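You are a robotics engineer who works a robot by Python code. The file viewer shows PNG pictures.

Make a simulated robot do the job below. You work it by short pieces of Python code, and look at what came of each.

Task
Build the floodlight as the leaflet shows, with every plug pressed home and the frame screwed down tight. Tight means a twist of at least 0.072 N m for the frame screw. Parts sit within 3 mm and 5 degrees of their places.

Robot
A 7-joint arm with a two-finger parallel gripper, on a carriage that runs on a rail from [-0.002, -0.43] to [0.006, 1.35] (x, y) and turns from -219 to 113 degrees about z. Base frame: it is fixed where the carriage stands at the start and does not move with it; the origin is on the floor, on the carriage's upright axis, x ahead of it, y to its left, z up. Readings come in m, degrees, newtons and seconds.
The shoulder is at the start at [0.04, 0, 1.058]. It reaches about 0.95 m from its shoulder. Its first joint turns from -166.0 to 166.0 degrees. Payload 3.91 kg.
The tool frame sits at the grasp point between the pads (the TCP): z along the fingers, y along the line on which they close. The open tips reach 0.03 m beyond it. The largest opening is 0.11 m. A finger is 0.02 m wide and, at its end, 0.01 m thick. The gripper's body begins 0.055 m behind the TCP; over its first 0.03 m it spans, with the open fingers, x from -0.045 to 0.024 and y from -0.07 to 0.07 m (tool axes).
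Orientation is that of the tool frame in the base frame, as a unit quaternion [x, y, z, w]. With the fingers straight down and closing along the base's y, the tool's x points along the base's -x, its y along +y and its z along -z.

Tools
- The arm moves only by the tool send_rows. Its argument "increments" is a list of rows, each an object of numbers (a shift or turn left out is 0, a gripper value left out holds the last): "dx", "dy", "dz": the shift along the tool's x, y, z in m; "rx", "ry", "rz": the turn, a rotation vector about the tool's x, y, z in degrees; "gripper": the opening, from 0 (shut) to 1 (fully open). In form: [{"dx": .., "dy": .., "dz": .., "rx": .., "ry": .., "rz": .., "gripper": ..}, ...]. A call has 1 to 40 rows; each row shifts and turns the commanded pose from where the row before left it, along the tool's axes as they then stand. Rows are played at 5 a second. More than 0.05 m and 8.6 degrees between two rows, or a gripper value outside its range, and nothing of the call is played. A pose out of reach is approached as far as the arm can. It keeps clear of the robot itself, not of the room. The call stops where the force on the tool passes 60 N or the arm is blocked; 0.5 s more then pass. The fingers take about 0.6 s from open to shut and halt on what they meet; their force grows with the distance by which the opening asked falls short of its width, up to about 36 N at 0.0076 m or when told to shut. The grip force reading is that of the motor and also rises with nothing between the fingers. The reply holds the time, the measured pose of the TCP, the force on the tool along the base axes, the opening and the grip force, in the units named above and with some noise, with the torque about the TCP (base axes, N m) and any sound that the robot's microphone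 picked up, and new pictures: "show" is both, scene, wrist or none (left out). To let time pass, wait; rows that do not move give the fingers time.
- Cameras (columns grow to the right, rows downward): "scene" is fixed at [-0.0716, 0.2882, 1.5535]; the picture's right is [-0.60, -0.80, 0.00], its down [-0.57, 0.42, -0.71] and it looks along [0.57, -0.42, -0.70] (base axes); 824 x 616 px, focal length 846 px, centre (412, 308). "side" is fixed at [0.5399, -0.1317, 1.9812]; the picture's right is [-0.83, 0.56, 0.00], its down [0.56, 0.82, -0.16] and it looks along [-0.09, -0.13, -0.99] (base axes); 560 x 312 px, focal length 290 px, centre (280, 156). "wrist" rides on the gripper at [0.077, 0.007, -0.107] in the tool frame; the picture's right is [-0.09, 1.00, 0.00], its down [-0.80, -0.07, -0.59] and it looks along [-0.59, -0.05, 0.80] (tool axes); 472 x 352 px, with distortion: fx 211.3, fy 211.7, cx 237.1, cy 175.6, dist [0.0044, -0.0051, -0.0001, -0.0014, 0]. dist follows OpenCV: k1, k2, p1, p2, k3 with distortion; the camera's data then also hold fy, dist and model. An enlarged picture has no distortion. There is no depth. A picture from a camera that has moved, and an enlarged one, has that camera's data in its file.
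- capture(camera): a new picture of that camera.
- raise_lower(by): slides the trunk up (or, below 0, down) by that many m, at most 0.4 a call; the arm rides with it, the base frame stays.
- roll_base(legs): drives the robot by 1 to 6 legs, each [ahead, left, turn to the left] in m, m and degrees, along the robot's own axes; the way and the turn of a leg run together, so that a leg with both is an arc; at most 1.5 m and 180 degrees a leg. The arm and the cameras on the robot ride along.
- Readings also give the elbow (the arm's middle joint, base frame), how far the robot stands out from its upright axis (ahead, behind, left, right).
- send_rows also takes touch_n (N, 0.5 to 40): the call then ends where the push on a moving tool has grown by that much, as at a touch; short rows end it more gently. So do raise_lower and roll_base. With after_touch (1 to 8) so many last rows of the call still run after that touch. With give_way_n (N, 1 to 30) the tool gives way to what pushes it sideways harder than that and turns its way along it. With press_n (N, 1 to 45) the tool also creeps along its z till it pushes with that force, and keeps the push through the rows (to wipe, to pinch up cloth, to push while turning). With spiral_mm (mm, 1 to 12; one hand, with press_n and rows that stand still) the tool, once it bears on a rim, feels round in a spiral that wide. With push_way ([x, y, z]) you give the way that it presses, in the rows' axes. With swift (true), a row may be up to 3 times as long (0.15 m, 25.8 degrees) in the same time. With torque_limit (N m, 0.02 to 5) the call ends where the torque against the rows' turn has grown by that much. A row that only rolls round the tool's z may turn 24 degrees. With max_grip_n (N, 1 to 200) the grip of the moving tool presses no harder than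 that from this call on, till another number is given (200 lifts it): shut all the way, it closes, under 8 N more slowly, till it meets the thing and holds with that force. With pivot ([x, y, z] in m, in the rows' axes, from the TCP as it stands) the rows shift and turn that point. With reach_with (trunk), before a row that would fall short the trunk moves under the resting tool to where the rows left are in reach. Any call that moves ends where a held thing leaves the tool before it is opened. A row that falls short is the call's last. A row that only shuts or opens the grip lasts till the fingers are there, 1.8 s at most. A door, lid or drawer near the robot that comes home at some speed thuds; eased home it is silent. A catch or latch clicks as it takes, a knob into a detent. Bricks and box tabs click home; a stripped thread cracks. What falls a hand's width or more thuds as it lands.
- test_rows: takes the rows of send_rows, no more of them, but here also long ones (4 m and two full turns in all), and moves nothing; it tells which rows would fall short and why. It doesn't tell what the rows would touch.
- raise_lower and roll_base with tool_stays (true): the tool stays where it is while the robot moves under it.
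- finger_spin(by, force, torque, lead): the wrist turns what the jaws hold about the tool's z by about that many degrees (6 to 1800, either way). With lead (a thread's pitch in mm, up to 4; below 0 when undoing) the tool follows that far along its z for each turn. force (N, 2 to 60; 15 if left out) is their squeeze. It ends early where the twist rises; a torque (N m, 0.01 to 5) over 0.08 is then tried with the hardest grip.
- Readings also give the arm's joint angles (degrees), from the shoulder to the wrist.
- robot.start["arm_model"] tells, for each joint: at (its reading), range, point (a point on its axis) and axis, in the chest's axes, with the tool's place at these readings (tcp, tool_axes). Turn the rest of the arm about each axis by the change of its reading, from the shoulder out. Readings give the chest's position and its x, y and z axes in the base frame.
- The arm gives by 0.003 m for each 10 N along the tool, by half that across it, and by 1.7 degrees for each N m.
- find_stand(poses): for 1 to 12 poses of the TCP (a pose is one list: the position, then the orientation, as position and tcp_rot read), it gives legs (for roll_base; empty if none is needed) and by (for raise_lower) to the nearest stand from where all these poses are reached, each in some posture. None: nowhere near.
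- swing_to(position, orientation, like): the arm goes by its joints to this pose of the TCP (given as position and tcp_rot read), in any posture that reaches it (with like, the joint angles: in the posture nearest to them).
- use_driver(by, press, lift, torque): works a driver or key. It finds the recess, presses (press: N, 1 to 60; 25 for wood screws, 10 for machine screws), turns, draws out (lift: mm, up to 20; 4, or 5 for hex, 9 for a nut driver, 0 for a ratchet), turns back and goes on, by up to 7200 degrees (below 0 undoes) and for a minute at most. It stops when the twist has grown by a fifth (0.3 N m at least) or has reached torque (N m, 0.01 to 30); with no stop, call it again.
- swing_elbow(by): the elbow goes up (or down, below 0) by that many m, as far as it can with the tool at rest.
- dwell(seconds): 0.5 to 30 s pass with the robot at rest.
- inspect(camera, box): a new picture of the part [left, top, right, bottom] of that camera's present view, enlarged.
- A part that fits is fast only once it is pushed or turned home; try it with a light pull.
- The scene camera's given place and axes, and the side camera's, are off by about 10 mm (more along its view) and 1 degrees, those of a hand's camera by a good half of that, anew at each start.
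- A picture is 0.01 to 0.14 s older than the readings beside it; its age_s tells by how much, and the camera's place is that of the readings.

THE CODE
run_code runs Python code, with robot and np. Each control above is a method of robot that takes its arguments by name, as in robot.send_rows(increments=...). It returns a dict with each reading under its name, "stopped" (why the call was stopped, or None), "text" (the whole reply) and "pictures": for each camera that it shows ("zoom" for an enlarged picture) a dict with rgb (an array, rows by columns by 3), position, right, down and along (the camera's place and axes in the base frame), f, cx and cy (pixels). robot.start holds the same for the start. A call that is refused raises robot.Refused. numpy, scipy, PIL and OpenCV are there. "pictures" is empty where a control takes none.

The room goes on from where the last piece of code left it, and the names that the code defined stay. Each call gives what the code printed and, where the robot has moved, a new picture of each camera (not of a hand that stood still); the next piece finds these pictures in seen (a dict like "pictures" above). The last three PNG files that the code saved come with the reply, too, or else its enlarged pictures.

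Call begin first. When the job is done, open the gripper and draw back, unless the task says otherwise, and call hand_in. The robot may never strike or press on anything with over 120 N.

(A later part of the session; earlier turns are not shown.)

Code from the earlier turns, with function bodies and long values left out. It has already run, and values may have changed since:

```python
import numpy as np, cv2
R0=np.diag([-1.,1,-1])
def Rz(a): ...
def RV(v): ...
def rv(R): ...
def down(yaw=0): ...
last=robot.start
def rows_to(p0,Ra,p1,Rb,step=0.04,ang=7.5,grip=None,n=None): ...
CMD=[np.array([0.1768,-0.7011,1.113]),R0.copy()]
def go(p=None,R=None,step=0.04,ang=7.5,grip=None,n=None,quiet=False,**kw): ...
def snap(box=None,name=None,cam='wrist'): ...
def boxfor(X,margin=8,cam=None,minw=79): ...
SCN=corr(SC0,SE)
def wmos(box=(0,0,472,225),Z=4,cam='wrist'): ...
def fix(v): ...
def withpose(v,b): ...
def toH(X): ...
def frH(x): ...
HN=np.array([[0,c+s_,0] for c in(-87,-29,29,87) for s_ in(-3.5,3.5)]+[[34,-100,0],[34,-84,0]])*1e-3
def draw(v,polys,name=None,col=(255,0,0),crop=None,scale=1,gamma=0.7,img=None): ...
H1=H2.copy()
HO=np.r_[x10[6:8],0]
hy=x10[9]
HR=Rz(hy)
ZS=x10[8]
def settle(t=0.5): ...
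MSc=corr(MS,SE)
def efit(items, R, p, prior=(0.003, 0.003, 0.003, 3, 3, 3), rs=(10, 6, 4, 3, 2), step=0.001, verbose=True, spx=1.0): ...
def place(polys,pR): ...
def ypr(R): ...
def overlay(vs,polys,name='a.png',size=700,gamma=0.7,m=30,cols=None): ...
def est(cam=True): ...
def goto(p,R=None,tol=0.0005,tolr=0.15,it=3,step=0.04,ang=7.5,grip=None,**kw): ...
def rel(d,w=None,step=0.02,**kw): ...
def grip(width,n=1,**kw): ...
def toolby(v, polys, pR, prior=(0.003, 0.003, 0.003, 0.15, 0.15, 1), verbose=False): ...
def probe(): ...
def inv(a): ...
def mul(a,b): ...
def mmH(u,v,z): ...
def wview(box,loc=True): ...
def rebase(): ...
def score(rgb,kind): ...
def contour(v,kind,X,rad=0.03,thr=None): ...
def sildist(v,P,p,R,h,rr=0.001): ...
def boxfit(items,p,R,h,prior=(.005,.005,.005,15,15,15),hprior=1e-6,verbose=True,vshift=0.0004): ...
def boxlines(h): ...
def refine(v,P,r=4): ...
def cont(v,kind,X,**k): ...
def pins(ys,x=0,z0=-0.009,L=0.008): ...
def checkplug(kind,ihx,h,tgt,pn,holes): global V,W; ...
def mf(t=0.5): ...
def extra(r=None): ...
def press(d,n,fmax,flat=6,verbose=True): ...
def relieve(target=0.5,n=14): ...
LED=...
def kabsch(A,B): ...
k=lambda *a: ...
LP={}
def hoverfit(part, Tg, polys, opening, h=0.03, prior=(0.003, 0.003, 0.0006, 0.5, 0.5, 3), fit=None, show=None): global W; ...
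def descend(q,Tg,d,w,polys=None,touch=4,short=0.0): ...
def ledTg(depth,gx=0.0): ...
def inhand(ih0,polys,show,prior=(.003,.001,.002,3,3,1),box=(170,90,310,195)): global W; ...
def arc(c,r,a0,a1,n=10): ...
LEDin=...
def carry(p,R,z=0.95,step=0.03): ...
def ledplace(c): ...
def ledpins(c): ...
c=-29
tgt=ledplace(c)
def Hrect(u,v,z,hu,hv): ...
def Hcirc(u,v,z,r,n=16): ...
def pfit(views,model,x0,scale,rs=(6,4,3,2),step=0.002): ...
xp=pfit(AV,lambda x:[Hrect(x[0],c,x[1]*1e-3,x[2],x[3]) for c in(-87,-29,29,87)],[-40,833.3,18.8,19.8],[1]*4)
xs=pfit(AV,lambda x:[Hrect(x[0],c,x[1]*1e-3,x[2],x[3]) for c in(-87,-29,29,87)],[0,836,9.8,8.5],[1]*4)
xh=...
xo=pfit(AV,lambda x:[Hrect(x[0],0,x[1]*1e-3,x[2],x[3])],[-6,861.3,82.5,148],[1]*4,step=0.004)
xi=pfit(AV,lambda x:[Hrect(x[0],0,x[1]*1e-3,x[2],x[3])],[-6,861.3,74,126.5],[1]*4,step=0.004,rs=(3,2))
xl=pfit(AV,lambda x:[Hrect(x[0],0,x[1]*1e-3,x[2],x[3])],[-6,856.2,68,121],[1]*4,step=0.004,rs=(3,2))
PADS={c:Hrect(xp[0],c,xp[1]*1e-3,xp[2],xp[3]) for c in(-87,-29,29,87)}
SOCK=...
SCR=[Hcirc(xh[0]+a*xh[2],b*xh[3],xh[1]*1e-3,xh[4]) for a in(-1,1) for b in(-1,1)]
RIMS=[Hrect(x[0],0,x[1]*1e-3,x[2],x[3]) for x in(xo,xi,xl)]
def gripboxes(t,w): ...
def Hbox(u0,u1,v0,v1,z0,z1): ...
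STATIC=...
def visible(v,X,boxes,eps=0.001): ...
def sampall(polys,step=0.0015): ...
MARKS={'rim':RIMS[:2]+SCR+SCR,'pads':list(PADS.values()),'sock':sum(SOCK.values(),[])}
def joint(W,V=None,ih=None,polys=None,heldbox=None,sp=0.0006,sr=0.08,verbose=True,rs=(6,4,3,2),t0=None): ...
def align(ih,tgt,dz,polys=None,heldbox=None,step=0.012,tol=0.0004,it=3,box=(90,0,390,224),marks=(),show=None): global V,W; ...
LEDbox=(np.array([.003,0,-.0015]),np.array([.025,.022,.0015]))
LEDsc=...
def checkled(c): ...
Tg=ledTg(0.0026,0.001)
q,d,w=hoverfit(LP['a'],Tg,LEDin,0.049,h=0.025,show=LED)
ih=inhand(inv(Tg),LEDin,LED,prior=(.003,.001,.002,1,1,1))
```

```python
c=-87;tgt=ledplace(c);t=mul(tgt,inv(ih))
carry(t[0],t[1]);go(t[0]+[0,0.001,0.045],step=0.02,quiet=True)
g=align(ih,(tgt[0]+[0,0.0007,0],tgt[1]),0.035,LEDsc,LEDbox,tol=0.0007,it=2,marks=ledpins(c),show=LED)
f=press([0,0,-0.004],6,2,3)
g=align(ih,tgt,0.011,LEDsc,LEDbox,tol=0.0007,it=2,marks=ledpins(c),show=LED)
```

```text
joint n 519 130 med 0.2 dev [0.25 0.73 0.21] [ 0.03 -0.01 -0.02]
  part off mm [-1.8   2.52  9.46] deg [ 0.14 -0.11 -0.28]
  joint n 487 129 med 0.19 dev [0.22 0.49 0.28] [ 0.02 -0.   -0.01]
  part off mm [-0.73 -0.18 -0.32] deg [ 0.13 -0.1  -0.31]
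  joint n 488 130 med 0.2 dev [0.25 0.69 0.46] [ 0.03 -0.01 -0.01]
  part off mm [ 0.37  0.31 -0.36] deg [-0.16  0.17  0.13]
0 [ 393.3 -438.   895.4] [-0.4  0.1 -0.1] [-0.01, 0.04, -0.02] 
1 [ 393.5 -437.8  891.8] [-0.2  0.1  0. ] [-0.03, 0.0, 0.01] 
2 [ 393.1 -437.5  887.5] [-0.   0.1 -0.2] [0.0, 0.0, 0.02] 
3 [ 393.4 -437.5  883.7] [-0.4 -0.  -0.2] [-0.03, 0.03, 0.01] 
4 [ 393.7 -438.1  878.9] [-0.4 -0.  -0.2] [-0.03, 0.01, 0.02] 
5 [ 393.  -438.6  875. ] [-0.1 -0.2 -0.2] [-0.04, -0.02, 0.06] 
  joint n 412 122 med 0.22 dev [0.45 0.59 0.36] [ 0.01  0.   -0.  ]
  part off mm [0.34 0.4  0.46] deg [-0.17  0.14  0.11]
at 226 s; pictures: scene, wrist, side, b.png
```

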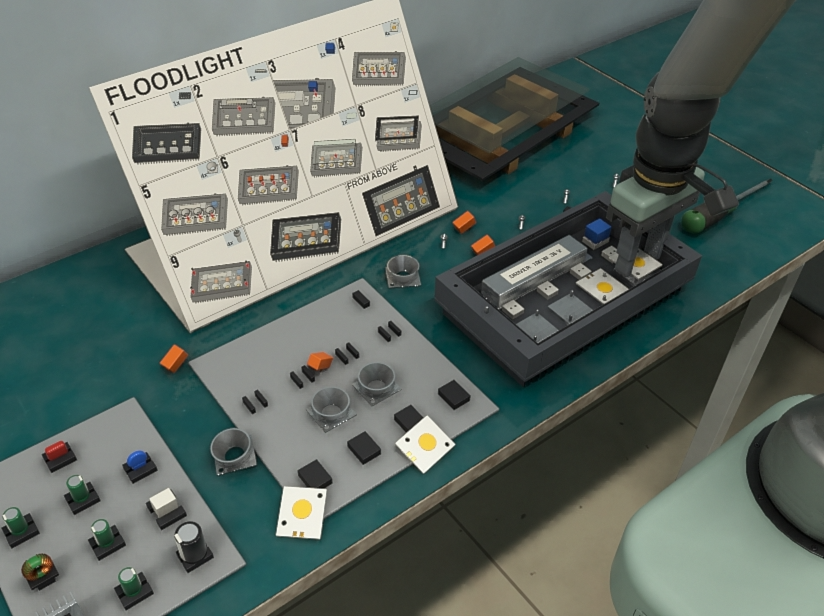

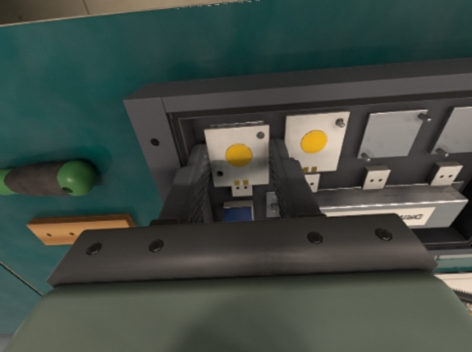

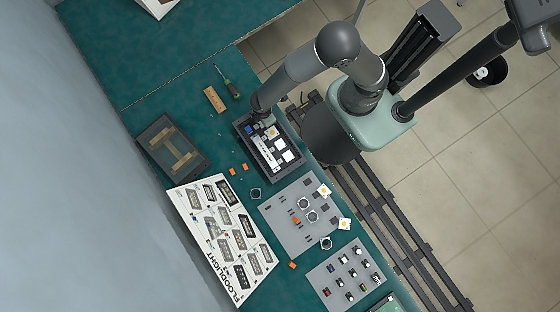

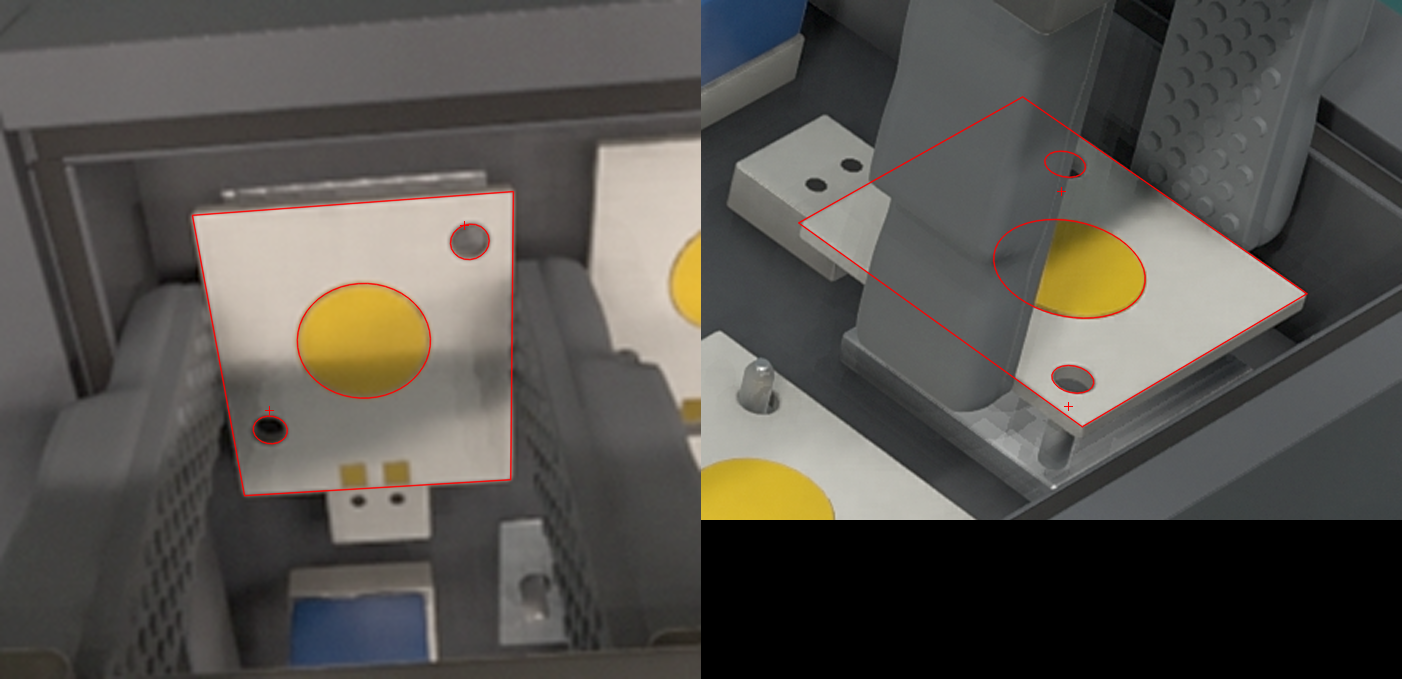

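```python
def setdown(ih,tgt,polys,hb,openw,marks=(),show=None,inward=0.0,fmax=2.0,tolz=0.0015):
    f=press([0,0,-0.0015],10,fmax,4)
    g=align(ih,tgt,0.0,polys,hb,it=0,marks=marks,show=show)
    if abs(g[0][2]-tgt[0][2])>tolz: print('NOT SEATED');return False
    if f[2]>2: rel([0,0,0.0007],quiet=True)
    grip(openw,2);print(mf())
    rel([0,inward,0.004],step=0.002,quiet=True);print(mf());rel([0,0,0.01],step=0.003,quiet=True);print(mf());rel([0,0,0.04],step=0.008,quiet=True)
    return True
ok=setdown(ih,tgt,LEDsc,LEDbox,0.0462,ledpins(c),LED,inward=0.0003)
V=fix(snap(boxfor(np.array([ledplace(-87)[0],ledplace(-29)[0]]),25,SCN,138),cam='scene'))
overlay([V],place(LED,ledplace(-87))+place(LED,ledplace(-29)),'c.png',size=800)
```

```text
0 [ 393.6 -438.8  874. ] [ 0.2 -0.2 -0.3] [0.04, 0.01, -0.01] 
1 [ 392.8 -438.3  872.4] [-0.   0.1 -0.3] [0.0, 0.0, 0.02] 
2 [ 393.9 -438.2  870.7] [-0.2 -0.5  0.3] [-0.03, -0.02, -0.01] 
3 [ 393.8 -438.   869.4] [ 0.  -0.2 -0.5] [-0.04, 0.01, 0.03] 
4 [ 393.9 -438.7  867.8] [-2.4  0.5  0.4] [0.0, 0.05, -0.03] 
5 [ 393.8 -438.7  865.6] [-0.5 -0.3 -0. ] [0.01, 0.03, 0.0] 
6 [ 394.3 -438.7  865. ] [0.1 0.2 0.2] [0.0, -0.01, 0.0] 
7 [ 393.6 -438.6  863.3] [0.3 0.4 1.1] [0.0, 0.01, 0.02] 
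8 [ 393.6 -438.6  863.3] [-0.   0.1  3.1] [-0.02, 0.02, 0.03] 
  joint n 321 84 med 0.19 dev [0.24 0.83 0.1 ] [0.01 0.   0.01]
  part off mm [ 1.    0.23 -0.33] deg [-0.17  0.16  0.09]
t 236.0 p [ 0.3941 -0.4375  0.8624] rv [-0.23  0.23 -0.11] F [-0.3, -0.1, 0.8] M [0.01, 0.01, 0.02] w 0.0459 gf 0.1 q [13.5, 26.7, -8.8, 130.0, 8.8, 24.0, -29.3] stop None {}
[-0.44  1.07  0.65]
[ 0.1   0.2  -0.03]
[-0.04  0.94 -0.11]
at 241 s; pictures: scene, wrist, side, b.png, c.png
```

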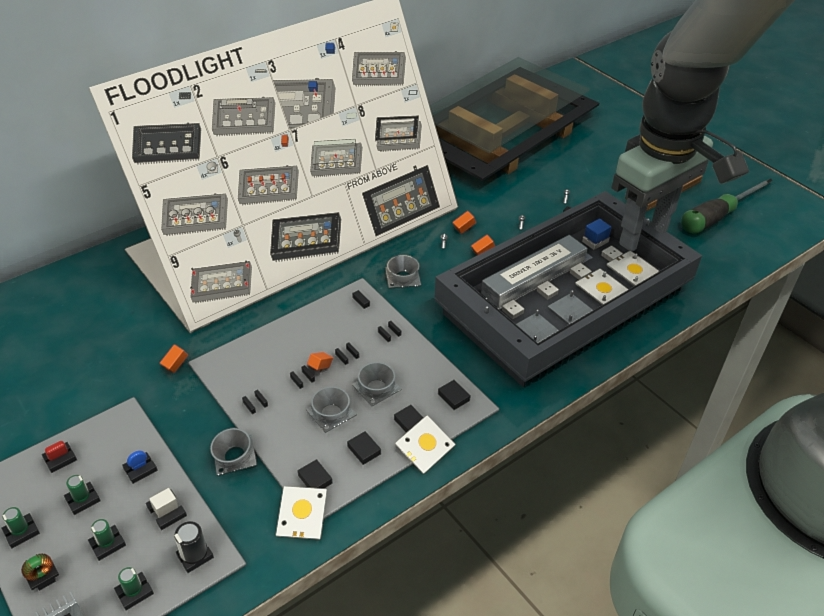

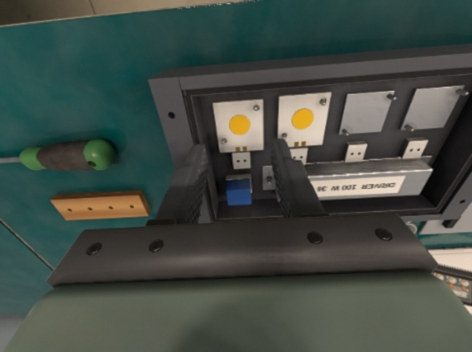

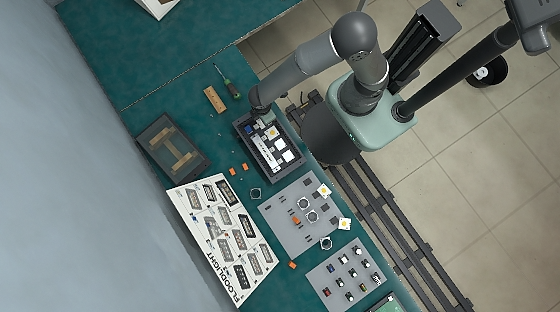

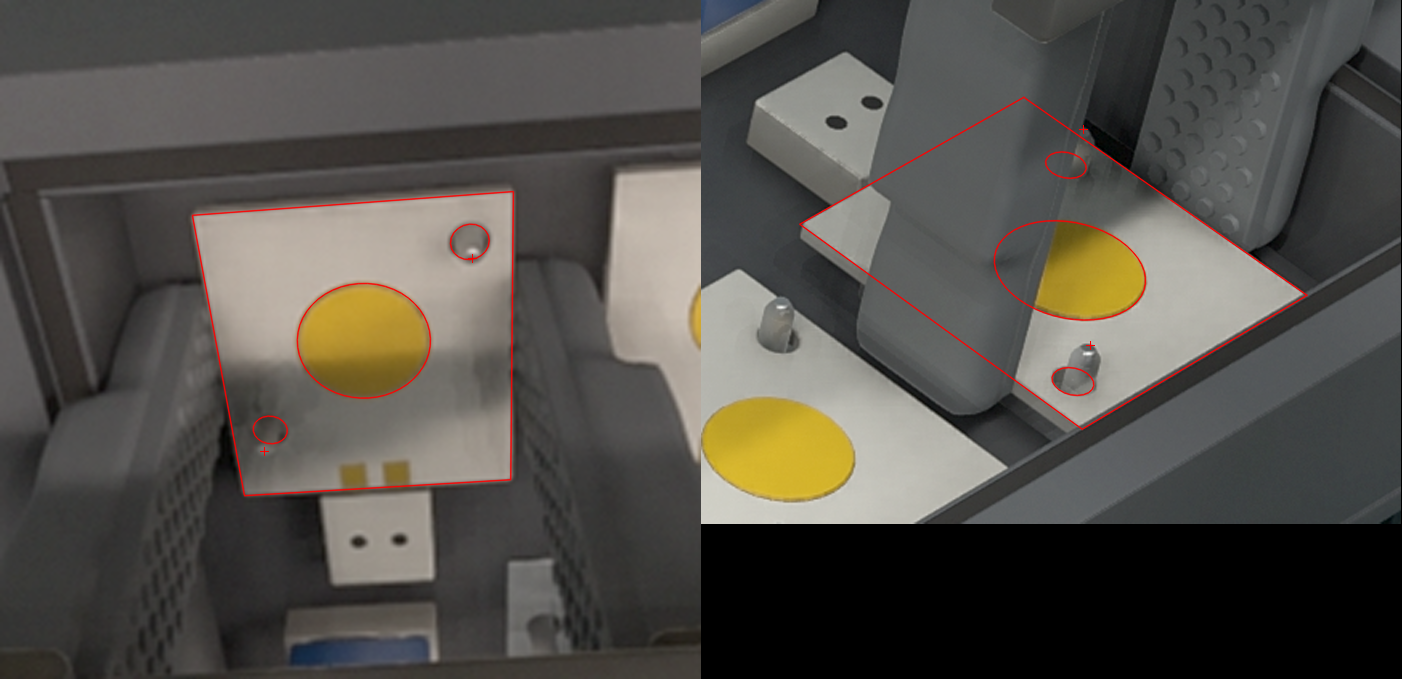

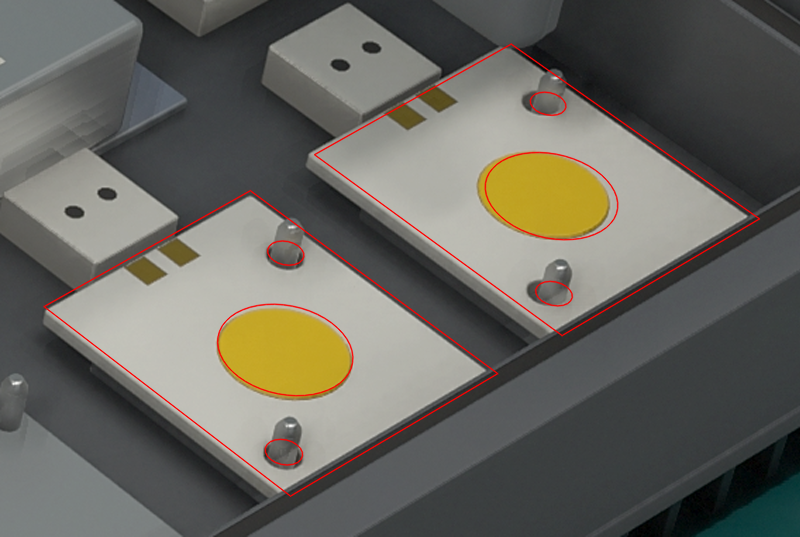

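```python
MARKS['pads']=[PADS[k] for k in(29,87)]
Tg=ledTg(0.0035,-0.004)
t=mul(LP['d'],Tg);print(t[0],rv(t[1]@R0.T))
carry([0.40,-0.1],down(60),z=0.96);rebase()
print(robot.test_rows(increments=rows_to(*CMD,t[0],t[1]))['text'])
carry(t[0]-t[1][:,2]*0.1,t[1],z=0.95)
q,d,w=hoverfit(LP['d'],Tg,LEDin,0.051,h=0.025,show=LED,prior=(.003,.003,.0006,1,1,3))
fc=np.array([[a*.01,b*y,.03] for a in(-1,1) for b in(-1,1) for y in(.022,.0355)]);tt=mul(q,Tg);print(fc@tt[1].T+tt[0])
```

```text
[0.3611 0.086  0.8387] [-18.2684  11.0065 136.3841]
every row is in reach
t 251.7 p [0.3568 0.0909 0.8621] rv [-18.35  10.95 136.62] F [-0.2, 1.3, 0.8] M [0.0, -0.01, -0.01] w 0.0508 gf 0.0 q [-42.8, 41.7, 19.0, 103.1, -38.1, 49.7, -51.6] stop None {}
   its 1 err mm [-0.3 -0.3 -0.5] deg [ 0.03 -0.02  0.26] cmd off [ 0.2 -0.1  1.1]
efit n [(170, 170)] med px 0.35 shift [ 0.45  0.18 -0.55] [-0.2   0.82  0.28]
part [0.3626 0.0826 0.8116] [138.33  17.14   2.81] to go (tool axes) mm [-0.8 -0.2 25.3] deg [-0.49 -0.67  0.15]
[[0.3738 0.1018 0.8054]
 [0.3829 0.1118 0.8048]
 [0.3441 0.0694 0.8075]
 [0.335  0.0595 0.8081]
 [0.3881 0.0891 0.8113]
 [0.3972 0.0991 0.8107]
 [0.3584 0.0567 0.8134]
 [0.3493 0.0468 0.814 ]]
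at 252 s; pictures: scene, wrist, side, a.png
```

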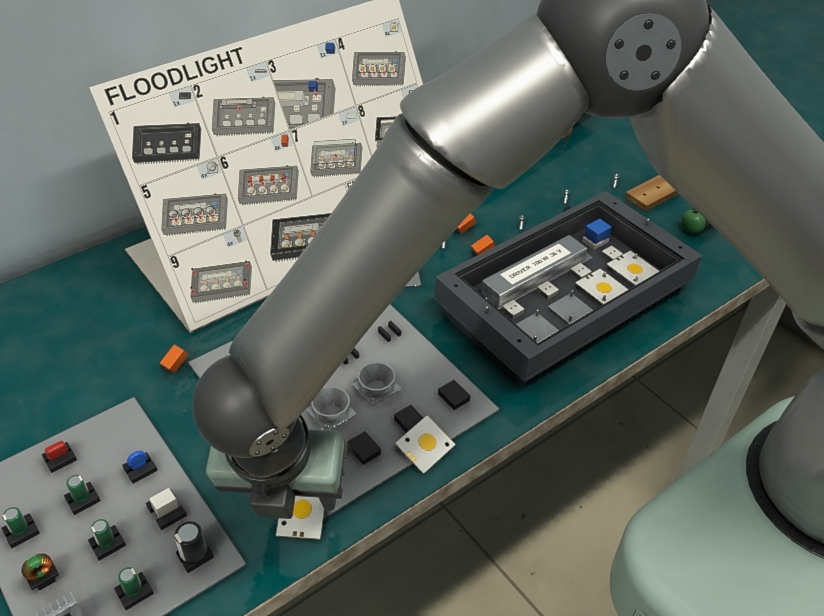

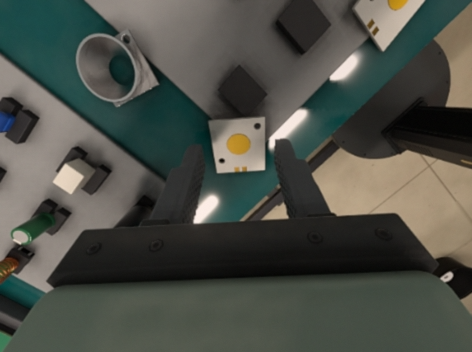

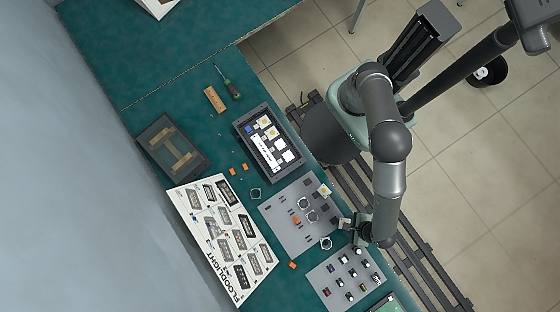

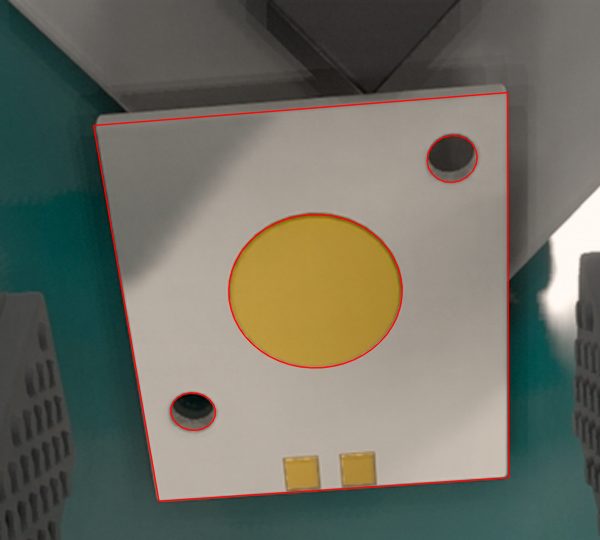

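```python
descend(q,Tg,d,w)
assert not last['stopped']
grip(0,2,max_grip_n=20)
rel([0,0,0.02],step=0.004)
ih=inhand(inv(Tg),LEDin,LED,prior=(.003,.001,.002,1,2,1))
```

```text
t 253.7 p [0.3606 0.087  0.8385] rv [-19.1   11.25 136.49] F [-1.0, 0.3, -0.1] M [0.02, 0.01, 0.01] w 0.0508 gf 0.2 q [-43.7, 44.1, 17.3, 103.3, -40.2, 47.6, -49.7] stop None {}
   err mm [-0.4  0.5 -0.9] deg [0.09 0.19 0.25]
[0.14, 0.01, 0.02]
left (tool axes) mm [0.5 0.2 1. ]
t 255.2 p [0.3606 0.0872 0.8385] rv [-19.1   11.25 136.49] F [-0.5, -0.4, 0.6] M [0.02, -0.02, 0.02] w 0.0429 gf 16.9 q [-43.7, 44.1, 17.4, 103.3, -40.2, 47.6, -49.7] stop None {}
t 256.5 p [0.3607 0.0862 0.8579] rv [-19.1   11.25 136.49] F [0.7, 0.6, -0.7] M [0.02, 0.05, -0.02] w 0.0429 gf 17.6 q [-42.9, 42.0, 18.3, 103.4, -39.0, 49.3, -51.0] stop None {}
   err mm [-0.3 -0.3 -1.5] deg [0.09 0.19 0.25]
efit n [(170, 170)] med px 0.3 shift [ 0.12  0.05 -1.69] [-0.48 -0.31  0.31]
in hand [-4.12  0.05 28.19] turned from plan [-0.48 -0.31  0.31]
at 257 s; pictures: scene, wrist, side, a.png
```

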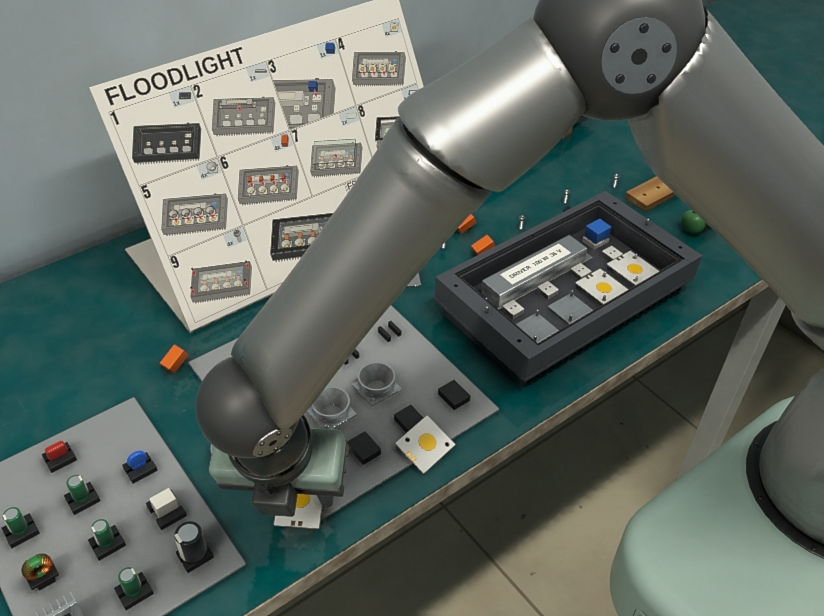

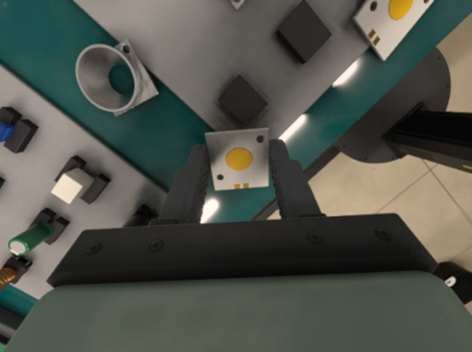

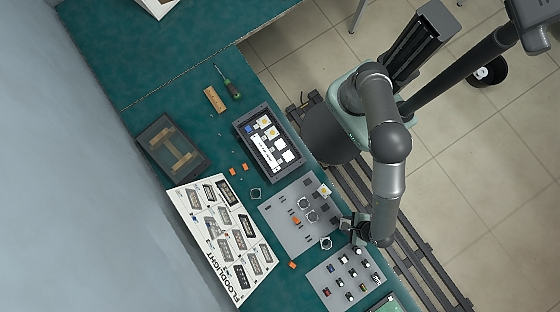

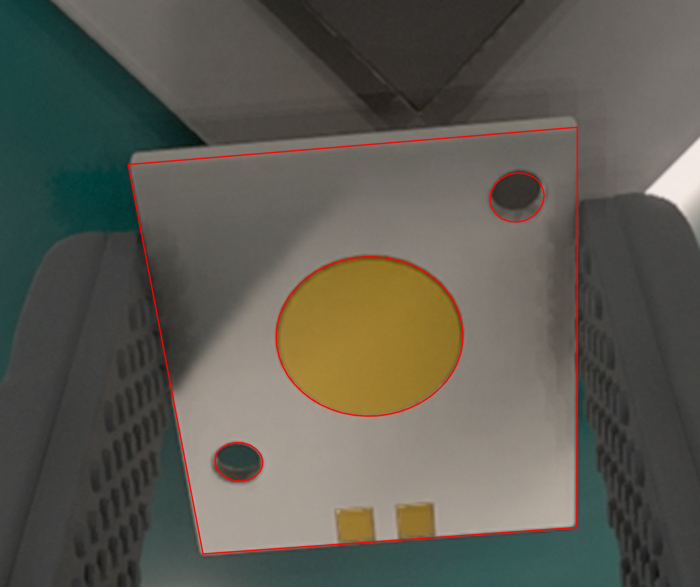

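```python
c=87;tgt=ledplace(c);t=mul(tgt,inv(ih))
carry(t[0],t[1],step=0.025);go(t[0]+[0,-0.001,0.045],step=0.02,quiet=True);settle()
ih=inhand(ih,LEDin,LED,prior=(.002,.001,.002,1,1,1))
g=align(ih,(tgt[0]+[0,-0.0007,0],tgt[1]),0.035,LEDsc,LEDbox,tol=0.0007,it=2,marks=ledpins(c),show=LED)
f=press([0,0,-0.004],6,2,3)
g=align(ih,tgt,0.011,LEDsc,LEDbox,tol=0.0007,it=2,marks=ledpins(c),show=LED)
```

```text
efit n [(170, 170)] med px 0.24 shift [ 0.23  0.02 -0.36] [-0.3  -0.08 -0.07]
in hand [-4.35  0.06 28.55] turned from plan [-0.3  -0.08 -0.07]
  joint n 517 130 med 0.23 dev [-0.02  0.42  0.55] [ 0.05  0.   -0.04]
  part off mm [ 0.68 -0.3  10.31] deg [-0.31  0.13  0.15]
  joint n 492 129 med 0.19 dev [0.43 0.47 0.41] [ 0.04 -0.    0.  ]
  part off mm [ 0.29  1.06 -0.09] deg [ 0.11 -0.23  0.1 ]
  joint n 495 131 med 0.21 dev [0.4  0.43 0.3 ] [ 0.03 -0.   -0.01]
  part off mm [-0.21 -0.64 -1.09] deg [ 0.13 -0.19  0.12]
0 [ 390.4 -266.6  894. ] [-0.2 -0.  -0.5] [-0.01, -0.01, 0.0] 
1 [ 390.  -266.8  890. ] [-0.   0.  -0.2] [0.03, 0.03, 0.0] 
2 [ 390.5 -266.3  885.4] [ 0.  -0.4  0.2] [-0.06, 0.01, 0.0] 
3 [ 390.4 -266.5  880.8] [ 0.  -0.1  0.3] [0.0, 0.04, -0.02] 
4 [ 389.2 -266.9  876.1] [-0.4  0.6 -0.3] [0.01, -0.01, 0.0] 
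5 [ 389.4 -266.6  873.2] [-0.2  0.1 -0.2] [0.01, -0.01, 0.0] 
  joint n 359 133 med 0.23 dev [0.14 0.22 0.49] [ 0.02  0.   -0.01]
  part off mm [-0.91 -1.57 -1.75] deg [ 0.11 -0.2   0.13]
  joint n 385 133 med 0.24 dev [0.05 0.17 0.16] [ 0.02  0.   -0.01]
  part off mm [ 0.34  0.09 -0.84] deg [ 0.08 -0.23  0.12]
at 274 s; pictures: scene, wrist, side, a.png, b.png
```

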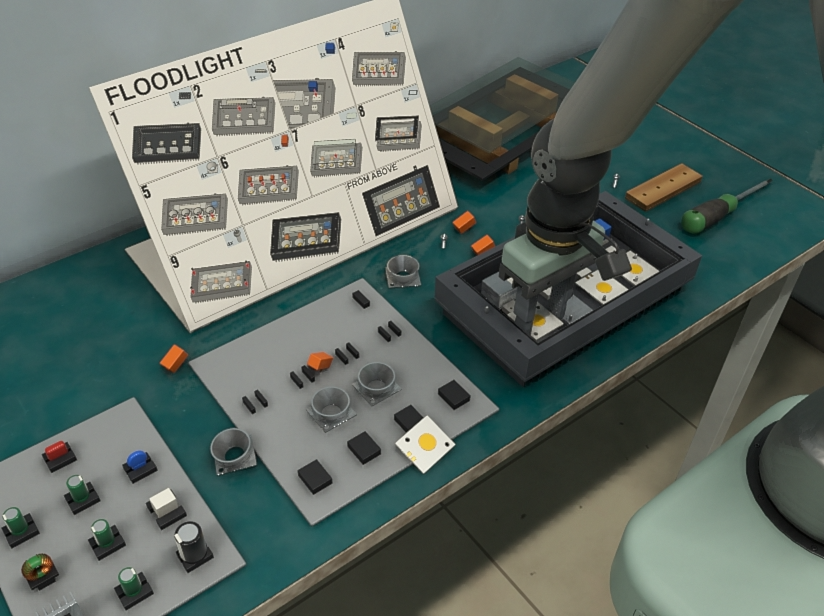

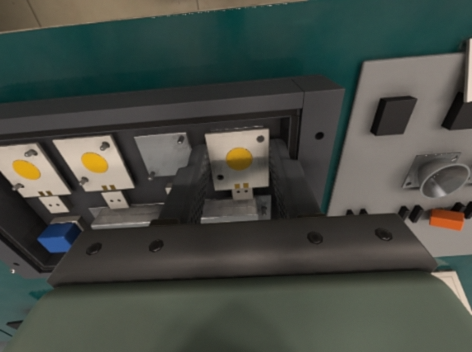

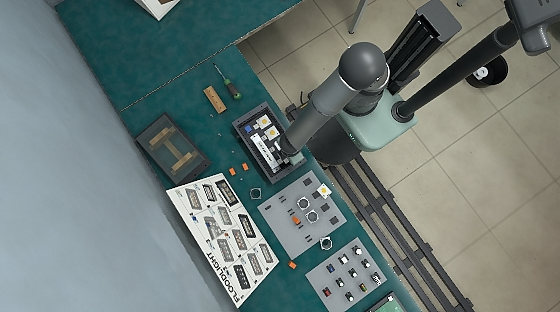

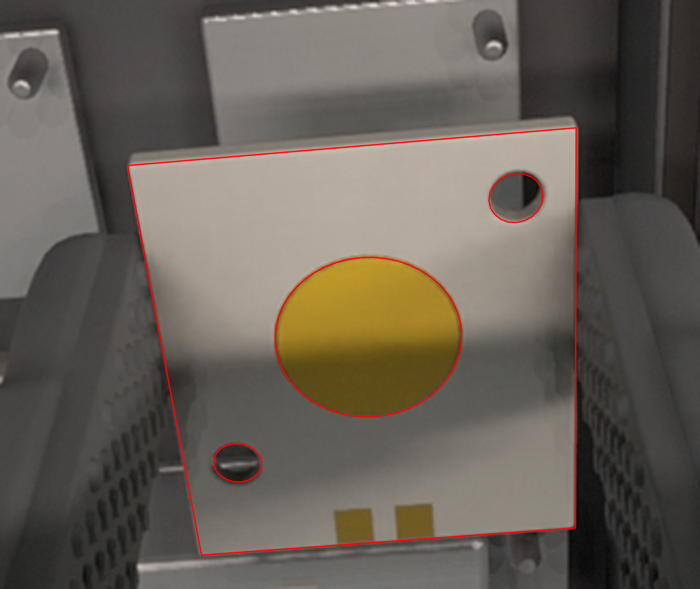

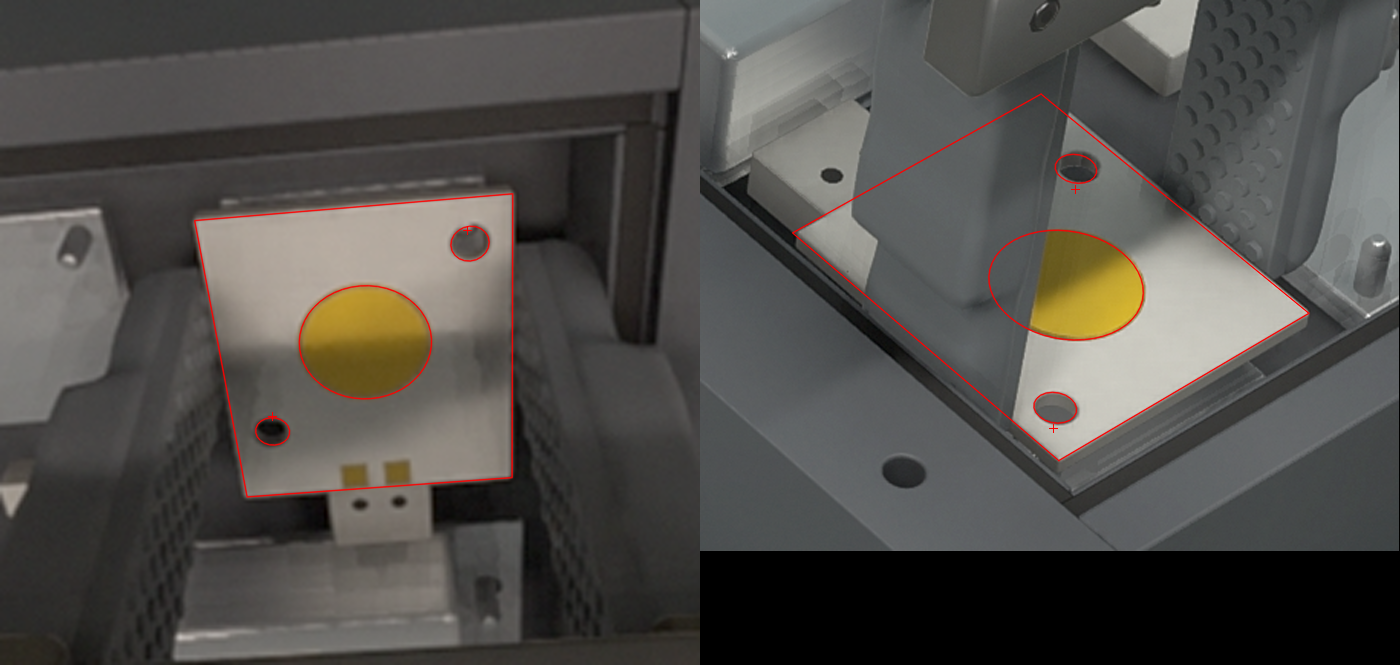

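```python
ok=setdown(ih,tgt,LEDsc,LEDbox,0.0462,ledpins(c),LED,inward=-0.0003)
if ok:
    MARKS['pads']=[PADS[29]]
    V=fix(snap(boxfor(np.array([ledplace(87)[0]]),25,SCN,138),cam='scene'))
    overlay([V],place(LED,ledplace(87)),'c.png',size=500)
    RL=np.array([[0,1,0],[1,0,0],[0,0,-1.]]).T
    Tg=(np.array([0.003,-0.003,0.03-0.0035]),RL)
    t=mul(LP['b'],Tg);print(t[0],rv(t[1]@R0.T))
    fc=np.array([[a*.01,b*y,.03] for a in(-1,1) for b in(-1,1) for y in(.025,.039)]);print(fc@t[1].T+t[0])
    carry([0.38,-0.1],down(0),z=0.95);rebase()
    print(robot.test_rows(increments=rows_to(*CMD,t[0],t[1]))['text'])
```

```text
0 [ 390.9 -265.   872.7] [-0.3 -0.1  0.4] [0.03, 0.0, -0.01] 
1 [ 390.3 -264.9  871.8] [-0.4 -0.2 -0. ] [0.03, 0.01, -0.01] 
2 [ 390.4 -265.4  869.8] [ 0.3 -0.3 -0. ] [0.03, 0.03, 0.02] 
3 [ 390.6 -265.6  869.1] [ 0.5  0.4 -0.1] [0.01, -0.04, 0.01] 
4 [ 390.5 -265.2  868.2] [ 0.2  0.1 -0.4] [0.03, -0.02, 0.0] 
5 [ 391.1 -265.   866.6] [0.3 0.2 0.1] [-0.01, 0.01, -0.03] 
6 [ 391.  -264.6  864.8] [ 0.1 -0.1 -0.2] [0.01, 0.0, 0.01] 
7 [ 390.9 -265.2  863.4] [ 0.1 -0.2  1.6] [0.07, 0.03, 0.0] 
8 [ 390.4 -265.2  862.8] [ 0.2 -0.6  5.2] [0.06, 0.06, 0.0] 
  joint n 335 59 med 0.19 dev [0.55 0.4  0.94] [ 0.01 -0.   -0.01]
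  part off mm [ 0.72  0.56 -0.69] deg [ 0.19 -0.03  0.14]
t 285.3 p [ 0.3913 -0.2646  0.8633] rv [ 0.69  0.23 -0.34] F [-0.2, -0.4, 0.0] M [0.03, -0.01, 0.02] w 0.0463 gf 0.0 q [-8.8, 24.0, -4.0, 134.8, 6.4, 21.5, -0.4] stop None {}
[-0.01 -0.16  0.34]
[ 0.29  0.07 -0.03]
[ 0.26 -0.22 -0.25]
[ 0.3469 -0.0656  0.8377] [ -1.0746 -18.9093   9.34  ]
[[ 0.3698 -0.0884  0.8136]
 [ 0.372  -0.1022  0.8143]
 [ 0.362  -0.0391  0.8114]
 [ 0.3598 -0.0253  0.8108]
 [ 0.3512 -0.0917  0.8072]
 [ 0.3534 -0.1055  0.8078]
 [ 0.3434 -0.0423  0.805 ]
 [ 0.3412 -0.0285  0.8043]]
every row is in reach
at 293 s; pictures: scene, wrist, side, b.png, c.png
```

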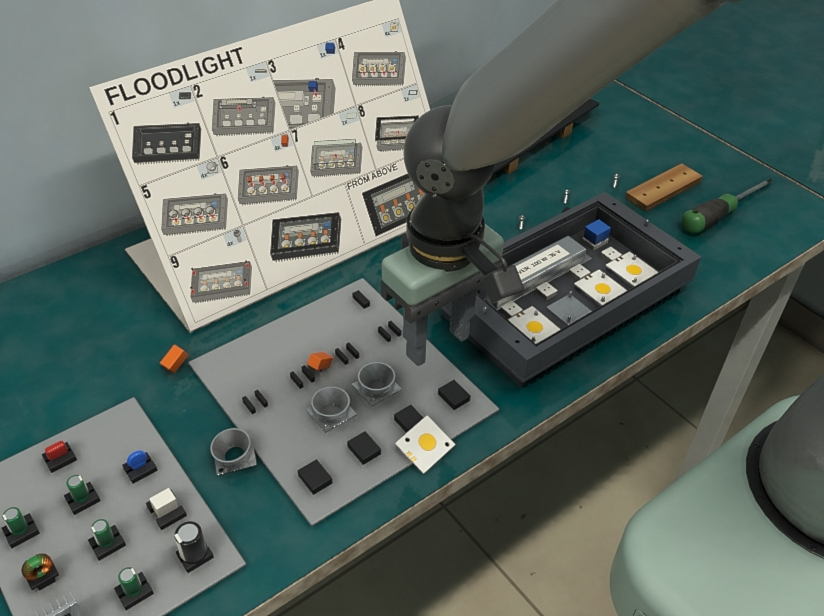

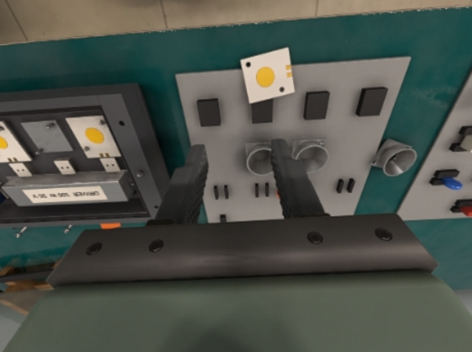

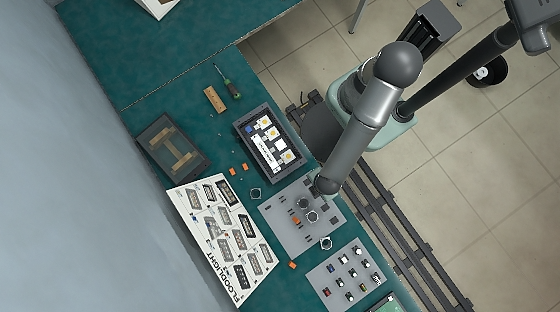

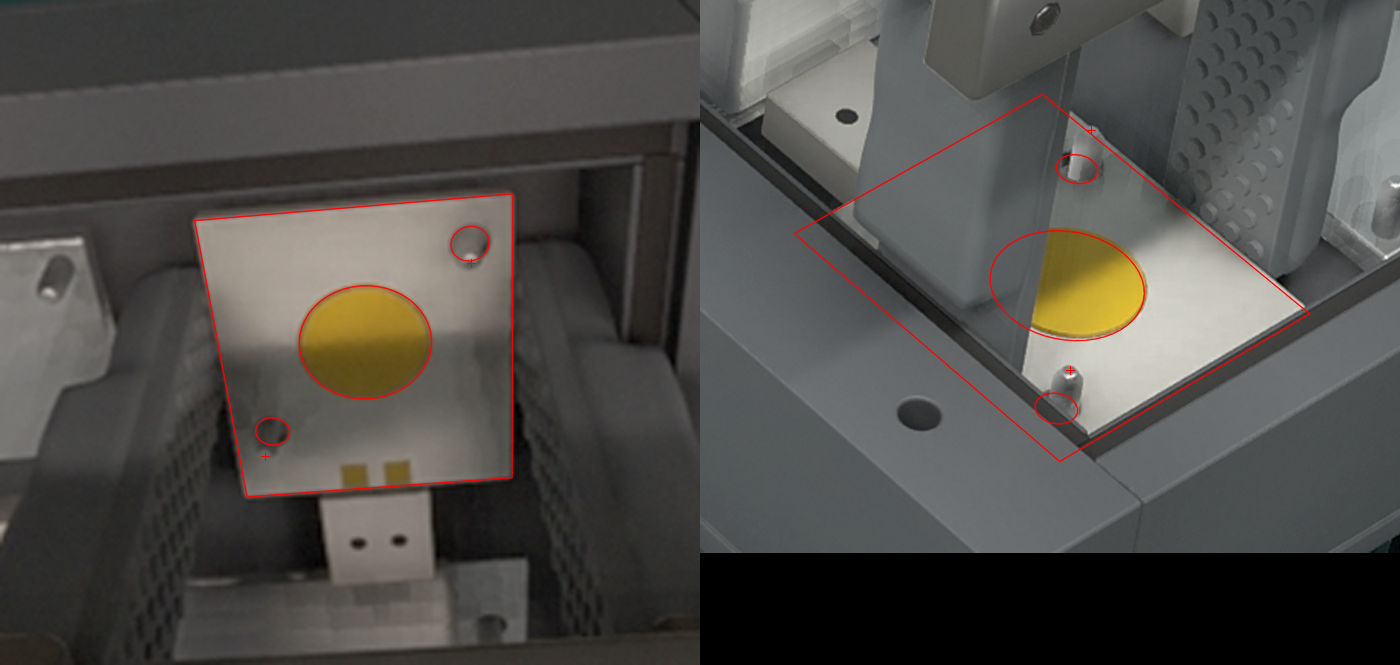

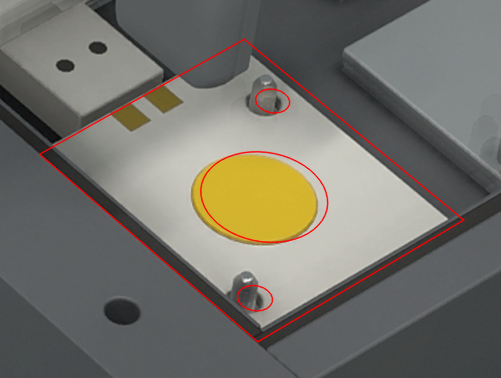

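```python
def sethousing(o,yaw):
    global HO,hy,HR,H1,PADS,SOCK,SCR,RIMS,STATIC
    HO=np.r_[o[:2],0];hy=yaw;HR=Rz(hy);H1=frH(HN+[0,0,ZS])
    PADS={c:Hrect(xp[0],c,xp[1]*1e-3,xp[2],xp[3]) for c in(-87,-29,29,87)}
    SOCK={c:[Hrect(xs[0],c,xs[1]*1e-3,xs[2],xs[3]),Hcirc(0,c-3.5,ZS,1.5,12),Hcirc(0,c+3.5,ZS,1.5,12)] for c in(-87,-29,29,87)}
    SCR=[Hcirc(xh[0]+a*xh[2],b*xh[3],xh[1]*1e-3,xh[4]) for a in(-1,1) for b in(-1,1)]
    RIMS=[Hrect(x[0],0,x[1]*1e-3,x[2],x[3]) for x in(xo,xi,xl)]
    STATIC=[Hbox(*b) for b in STATDEF]
    MARKS.update(rim=RIMS[:2]+SCR+SCR,pads=[PADS[k] for k in FREEPADS],sock=sum([SOCK[k] for k in FREESOCK],[]))
STATDEF=[(-88.5,-80.3,-147.5,147.5,.82,.8613),(68.3,76.5,-147.5,147.5,.82,.8613),(-88.5,76.5,126.3,147.5,.82,.8613),(-88.5,76.5,-147.5,-126.3,.82,.8613),(-88,-74.3,-147,147,.82,.8563),(62.7,76,-147,147,.82,.8563),(-88,76,121,147,.82,.8563),(-88,76,-147,-121,.82,.8563),(12,46,-51,100,.827,.853),(23,45,-105,-79,.836,.854)]
FREEPADS=[29];FREESOCK=[-87,-29,29,87]
def findhousing(V=None,apply=True,rs=(16,10,6,4,3,2),name='a.png',polys=None):
    V=V or wmos((430,185,705,390),4,'scene')
    P=[toH(p) for p in (polys or RIMS[:1]+SCR+SCR+sum([SOCK[k] for k in FREESOCK],[]))]
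    q=efit([(V,P)],HR,HO,prior=(.01,.01,1e-6,1e-4,1e-4,5),rs=rs,step=0.002)
    yaw=ypr(q[1])[0];yaw=np.degrees(np.arctan2(q[1][1,0],q[1][0,0]))
    print('housing moved mm',((q[0]-HO)*1e3).round(2),'deg',round(yaw-hy,3))
    if name: draw(V,place(P,q),name)
    return q[0],yaw
o0,y0=findhousing(MSc,name=None);BIAS=(o0-HO,y0-hy)
go([0.36,-0.02,0.97],quiet=True)
o1_,y1_=findhousing()
```

```text
efit n [(817, 818)] med px 0.3 shift [-0.02 -0.01 -0.  ] [ 0.   -0.   -0.06]
housing moved mm [-0.02 -0.01 -0.  ] deg -0.062
efit n [(789, 818)] med px 0.23 shift [-0.21  2.31 -0.  ] [ 0.   -0.   -0.25]
housing moved mm [-0.2   2.31 -0.  ] deg -0.249
at 294 s; pictures: scene, wrist, side, a.png
```

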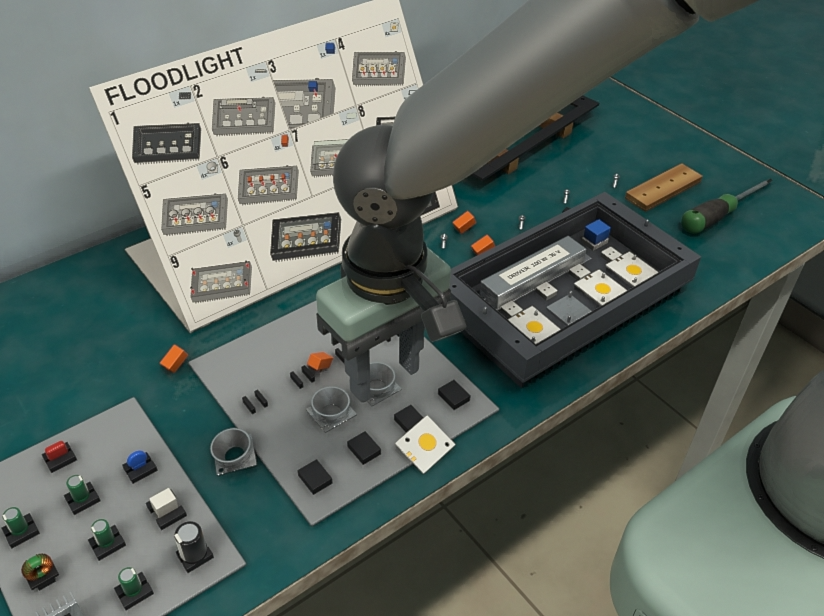

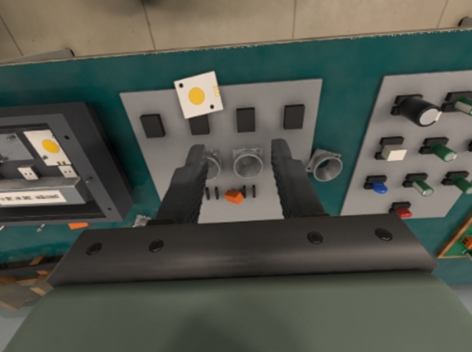

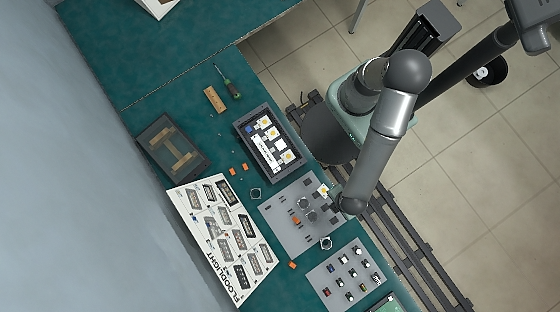

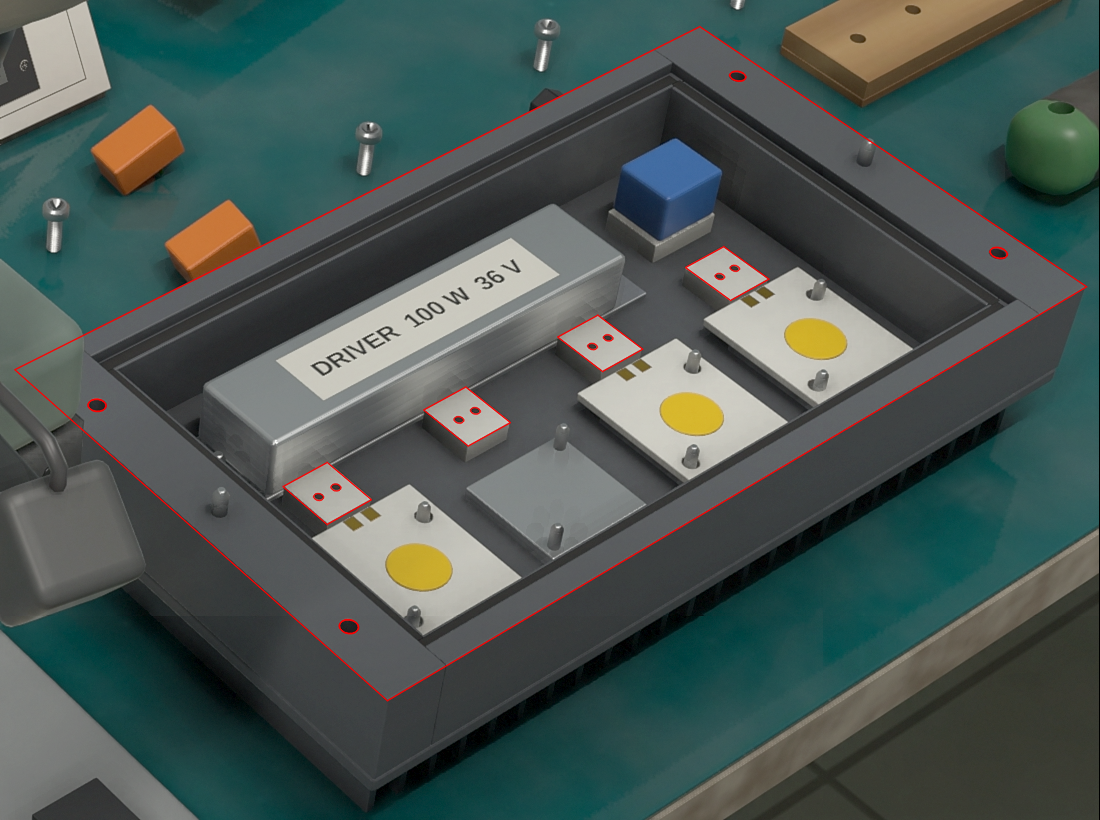

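```python
sethousing(o1_-BIAS[0],y1_-BIAS[1]);print(HO,hy)
LEDinL=[np.array([[-.021,.022,-.0028],[.027,.022,-.0028]]),np.array([[-.022,.021,0],[-.022,.006,0]]),np.array([[.028,.021,0],[.028,.006,0]]),np.array([[-.019,-.022,0],[.025,-.022,0]]),LED[1],arc([.015,-.016,0],.0027,20,160),arc([-.015,.016,0],.0027,20,160)]
Tg=(np.array([0.003,-0.005,0.03-0.004]),RL)
t=mul(LP['b'],Tg)
go(t[0]-t[1][:,2]*0.1,t[1],ang=3,step=0.02)
q,d,w=hoverfit(LP['b'],Tg,LEDinL,0.057,h=0.025,show=LED,prior=(.003,.003,.0006,1,1,3))
tt=mul(q,Tg);print(fc@tt[1].T+tt[0])
```

```text
[ 0.4343 -0.3493  0.    ] -0.42146477425979556
t 295.9 p [ 0.3154 -0.067   0.9341] rv [ -0.92 -18.9    8.99] F [-0.3, 0.3, -0.5] M [0.03, -0.02, -0.04] w 0.0463 gf 0.1 q [-55.9, 10.6, -8.9, 140.9, -38.2, 19.1, 73.5] stop None {}
   err mm [-1.1 -0.9  1.7] deg [ 0.21  0.02 -0.32]
t 299.4 p [ 0.3414 -0.0657  0.8614] rv [ -0.92 -18.67   9.45] F [0.0, 0.7, -1.3] M [0.0, 0.02, -0.01] w 0.0574 gf 0.0 q [-63.4, 25.9, -21.0, 138.8, -49.8, 4.9, 85.1] stop None {}
   its 1 err mm [ 0.8 -0.3 -0.4] deg [0.06 0.27 0.15] cmd off [ 0.9  0.4 -1.2]
efit n [(165, 182)] med px 0.47 shift [-0.1   0.01 -1.08] [2.24 0.24 0.11]
part [ 0.3535 -0.069   0.8108] [ 99.04   2.84 -16.51] to go (tool axes) mm [-0.5 -0.  25.8] deg [-0.68  1.93 -0.2 ]
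[[ 0.3723 -0.0882  0.8123]
 [ 0.3745 -0.102   0.813 ]
 [ 0.3644 -0.0389  0.8098]
 [ 0.3622 -0.0251  0.8091]
 [ 0.3534 -0.0915  0.8066]
 [ 0.3556 -0.1053  0.8073]
 [ 0.3455 -0.0422  0.8041]
 [ 0.3433 -0.0284  0.8034]]
at 299 s; pictures: scene, wrist, side, a.png
```

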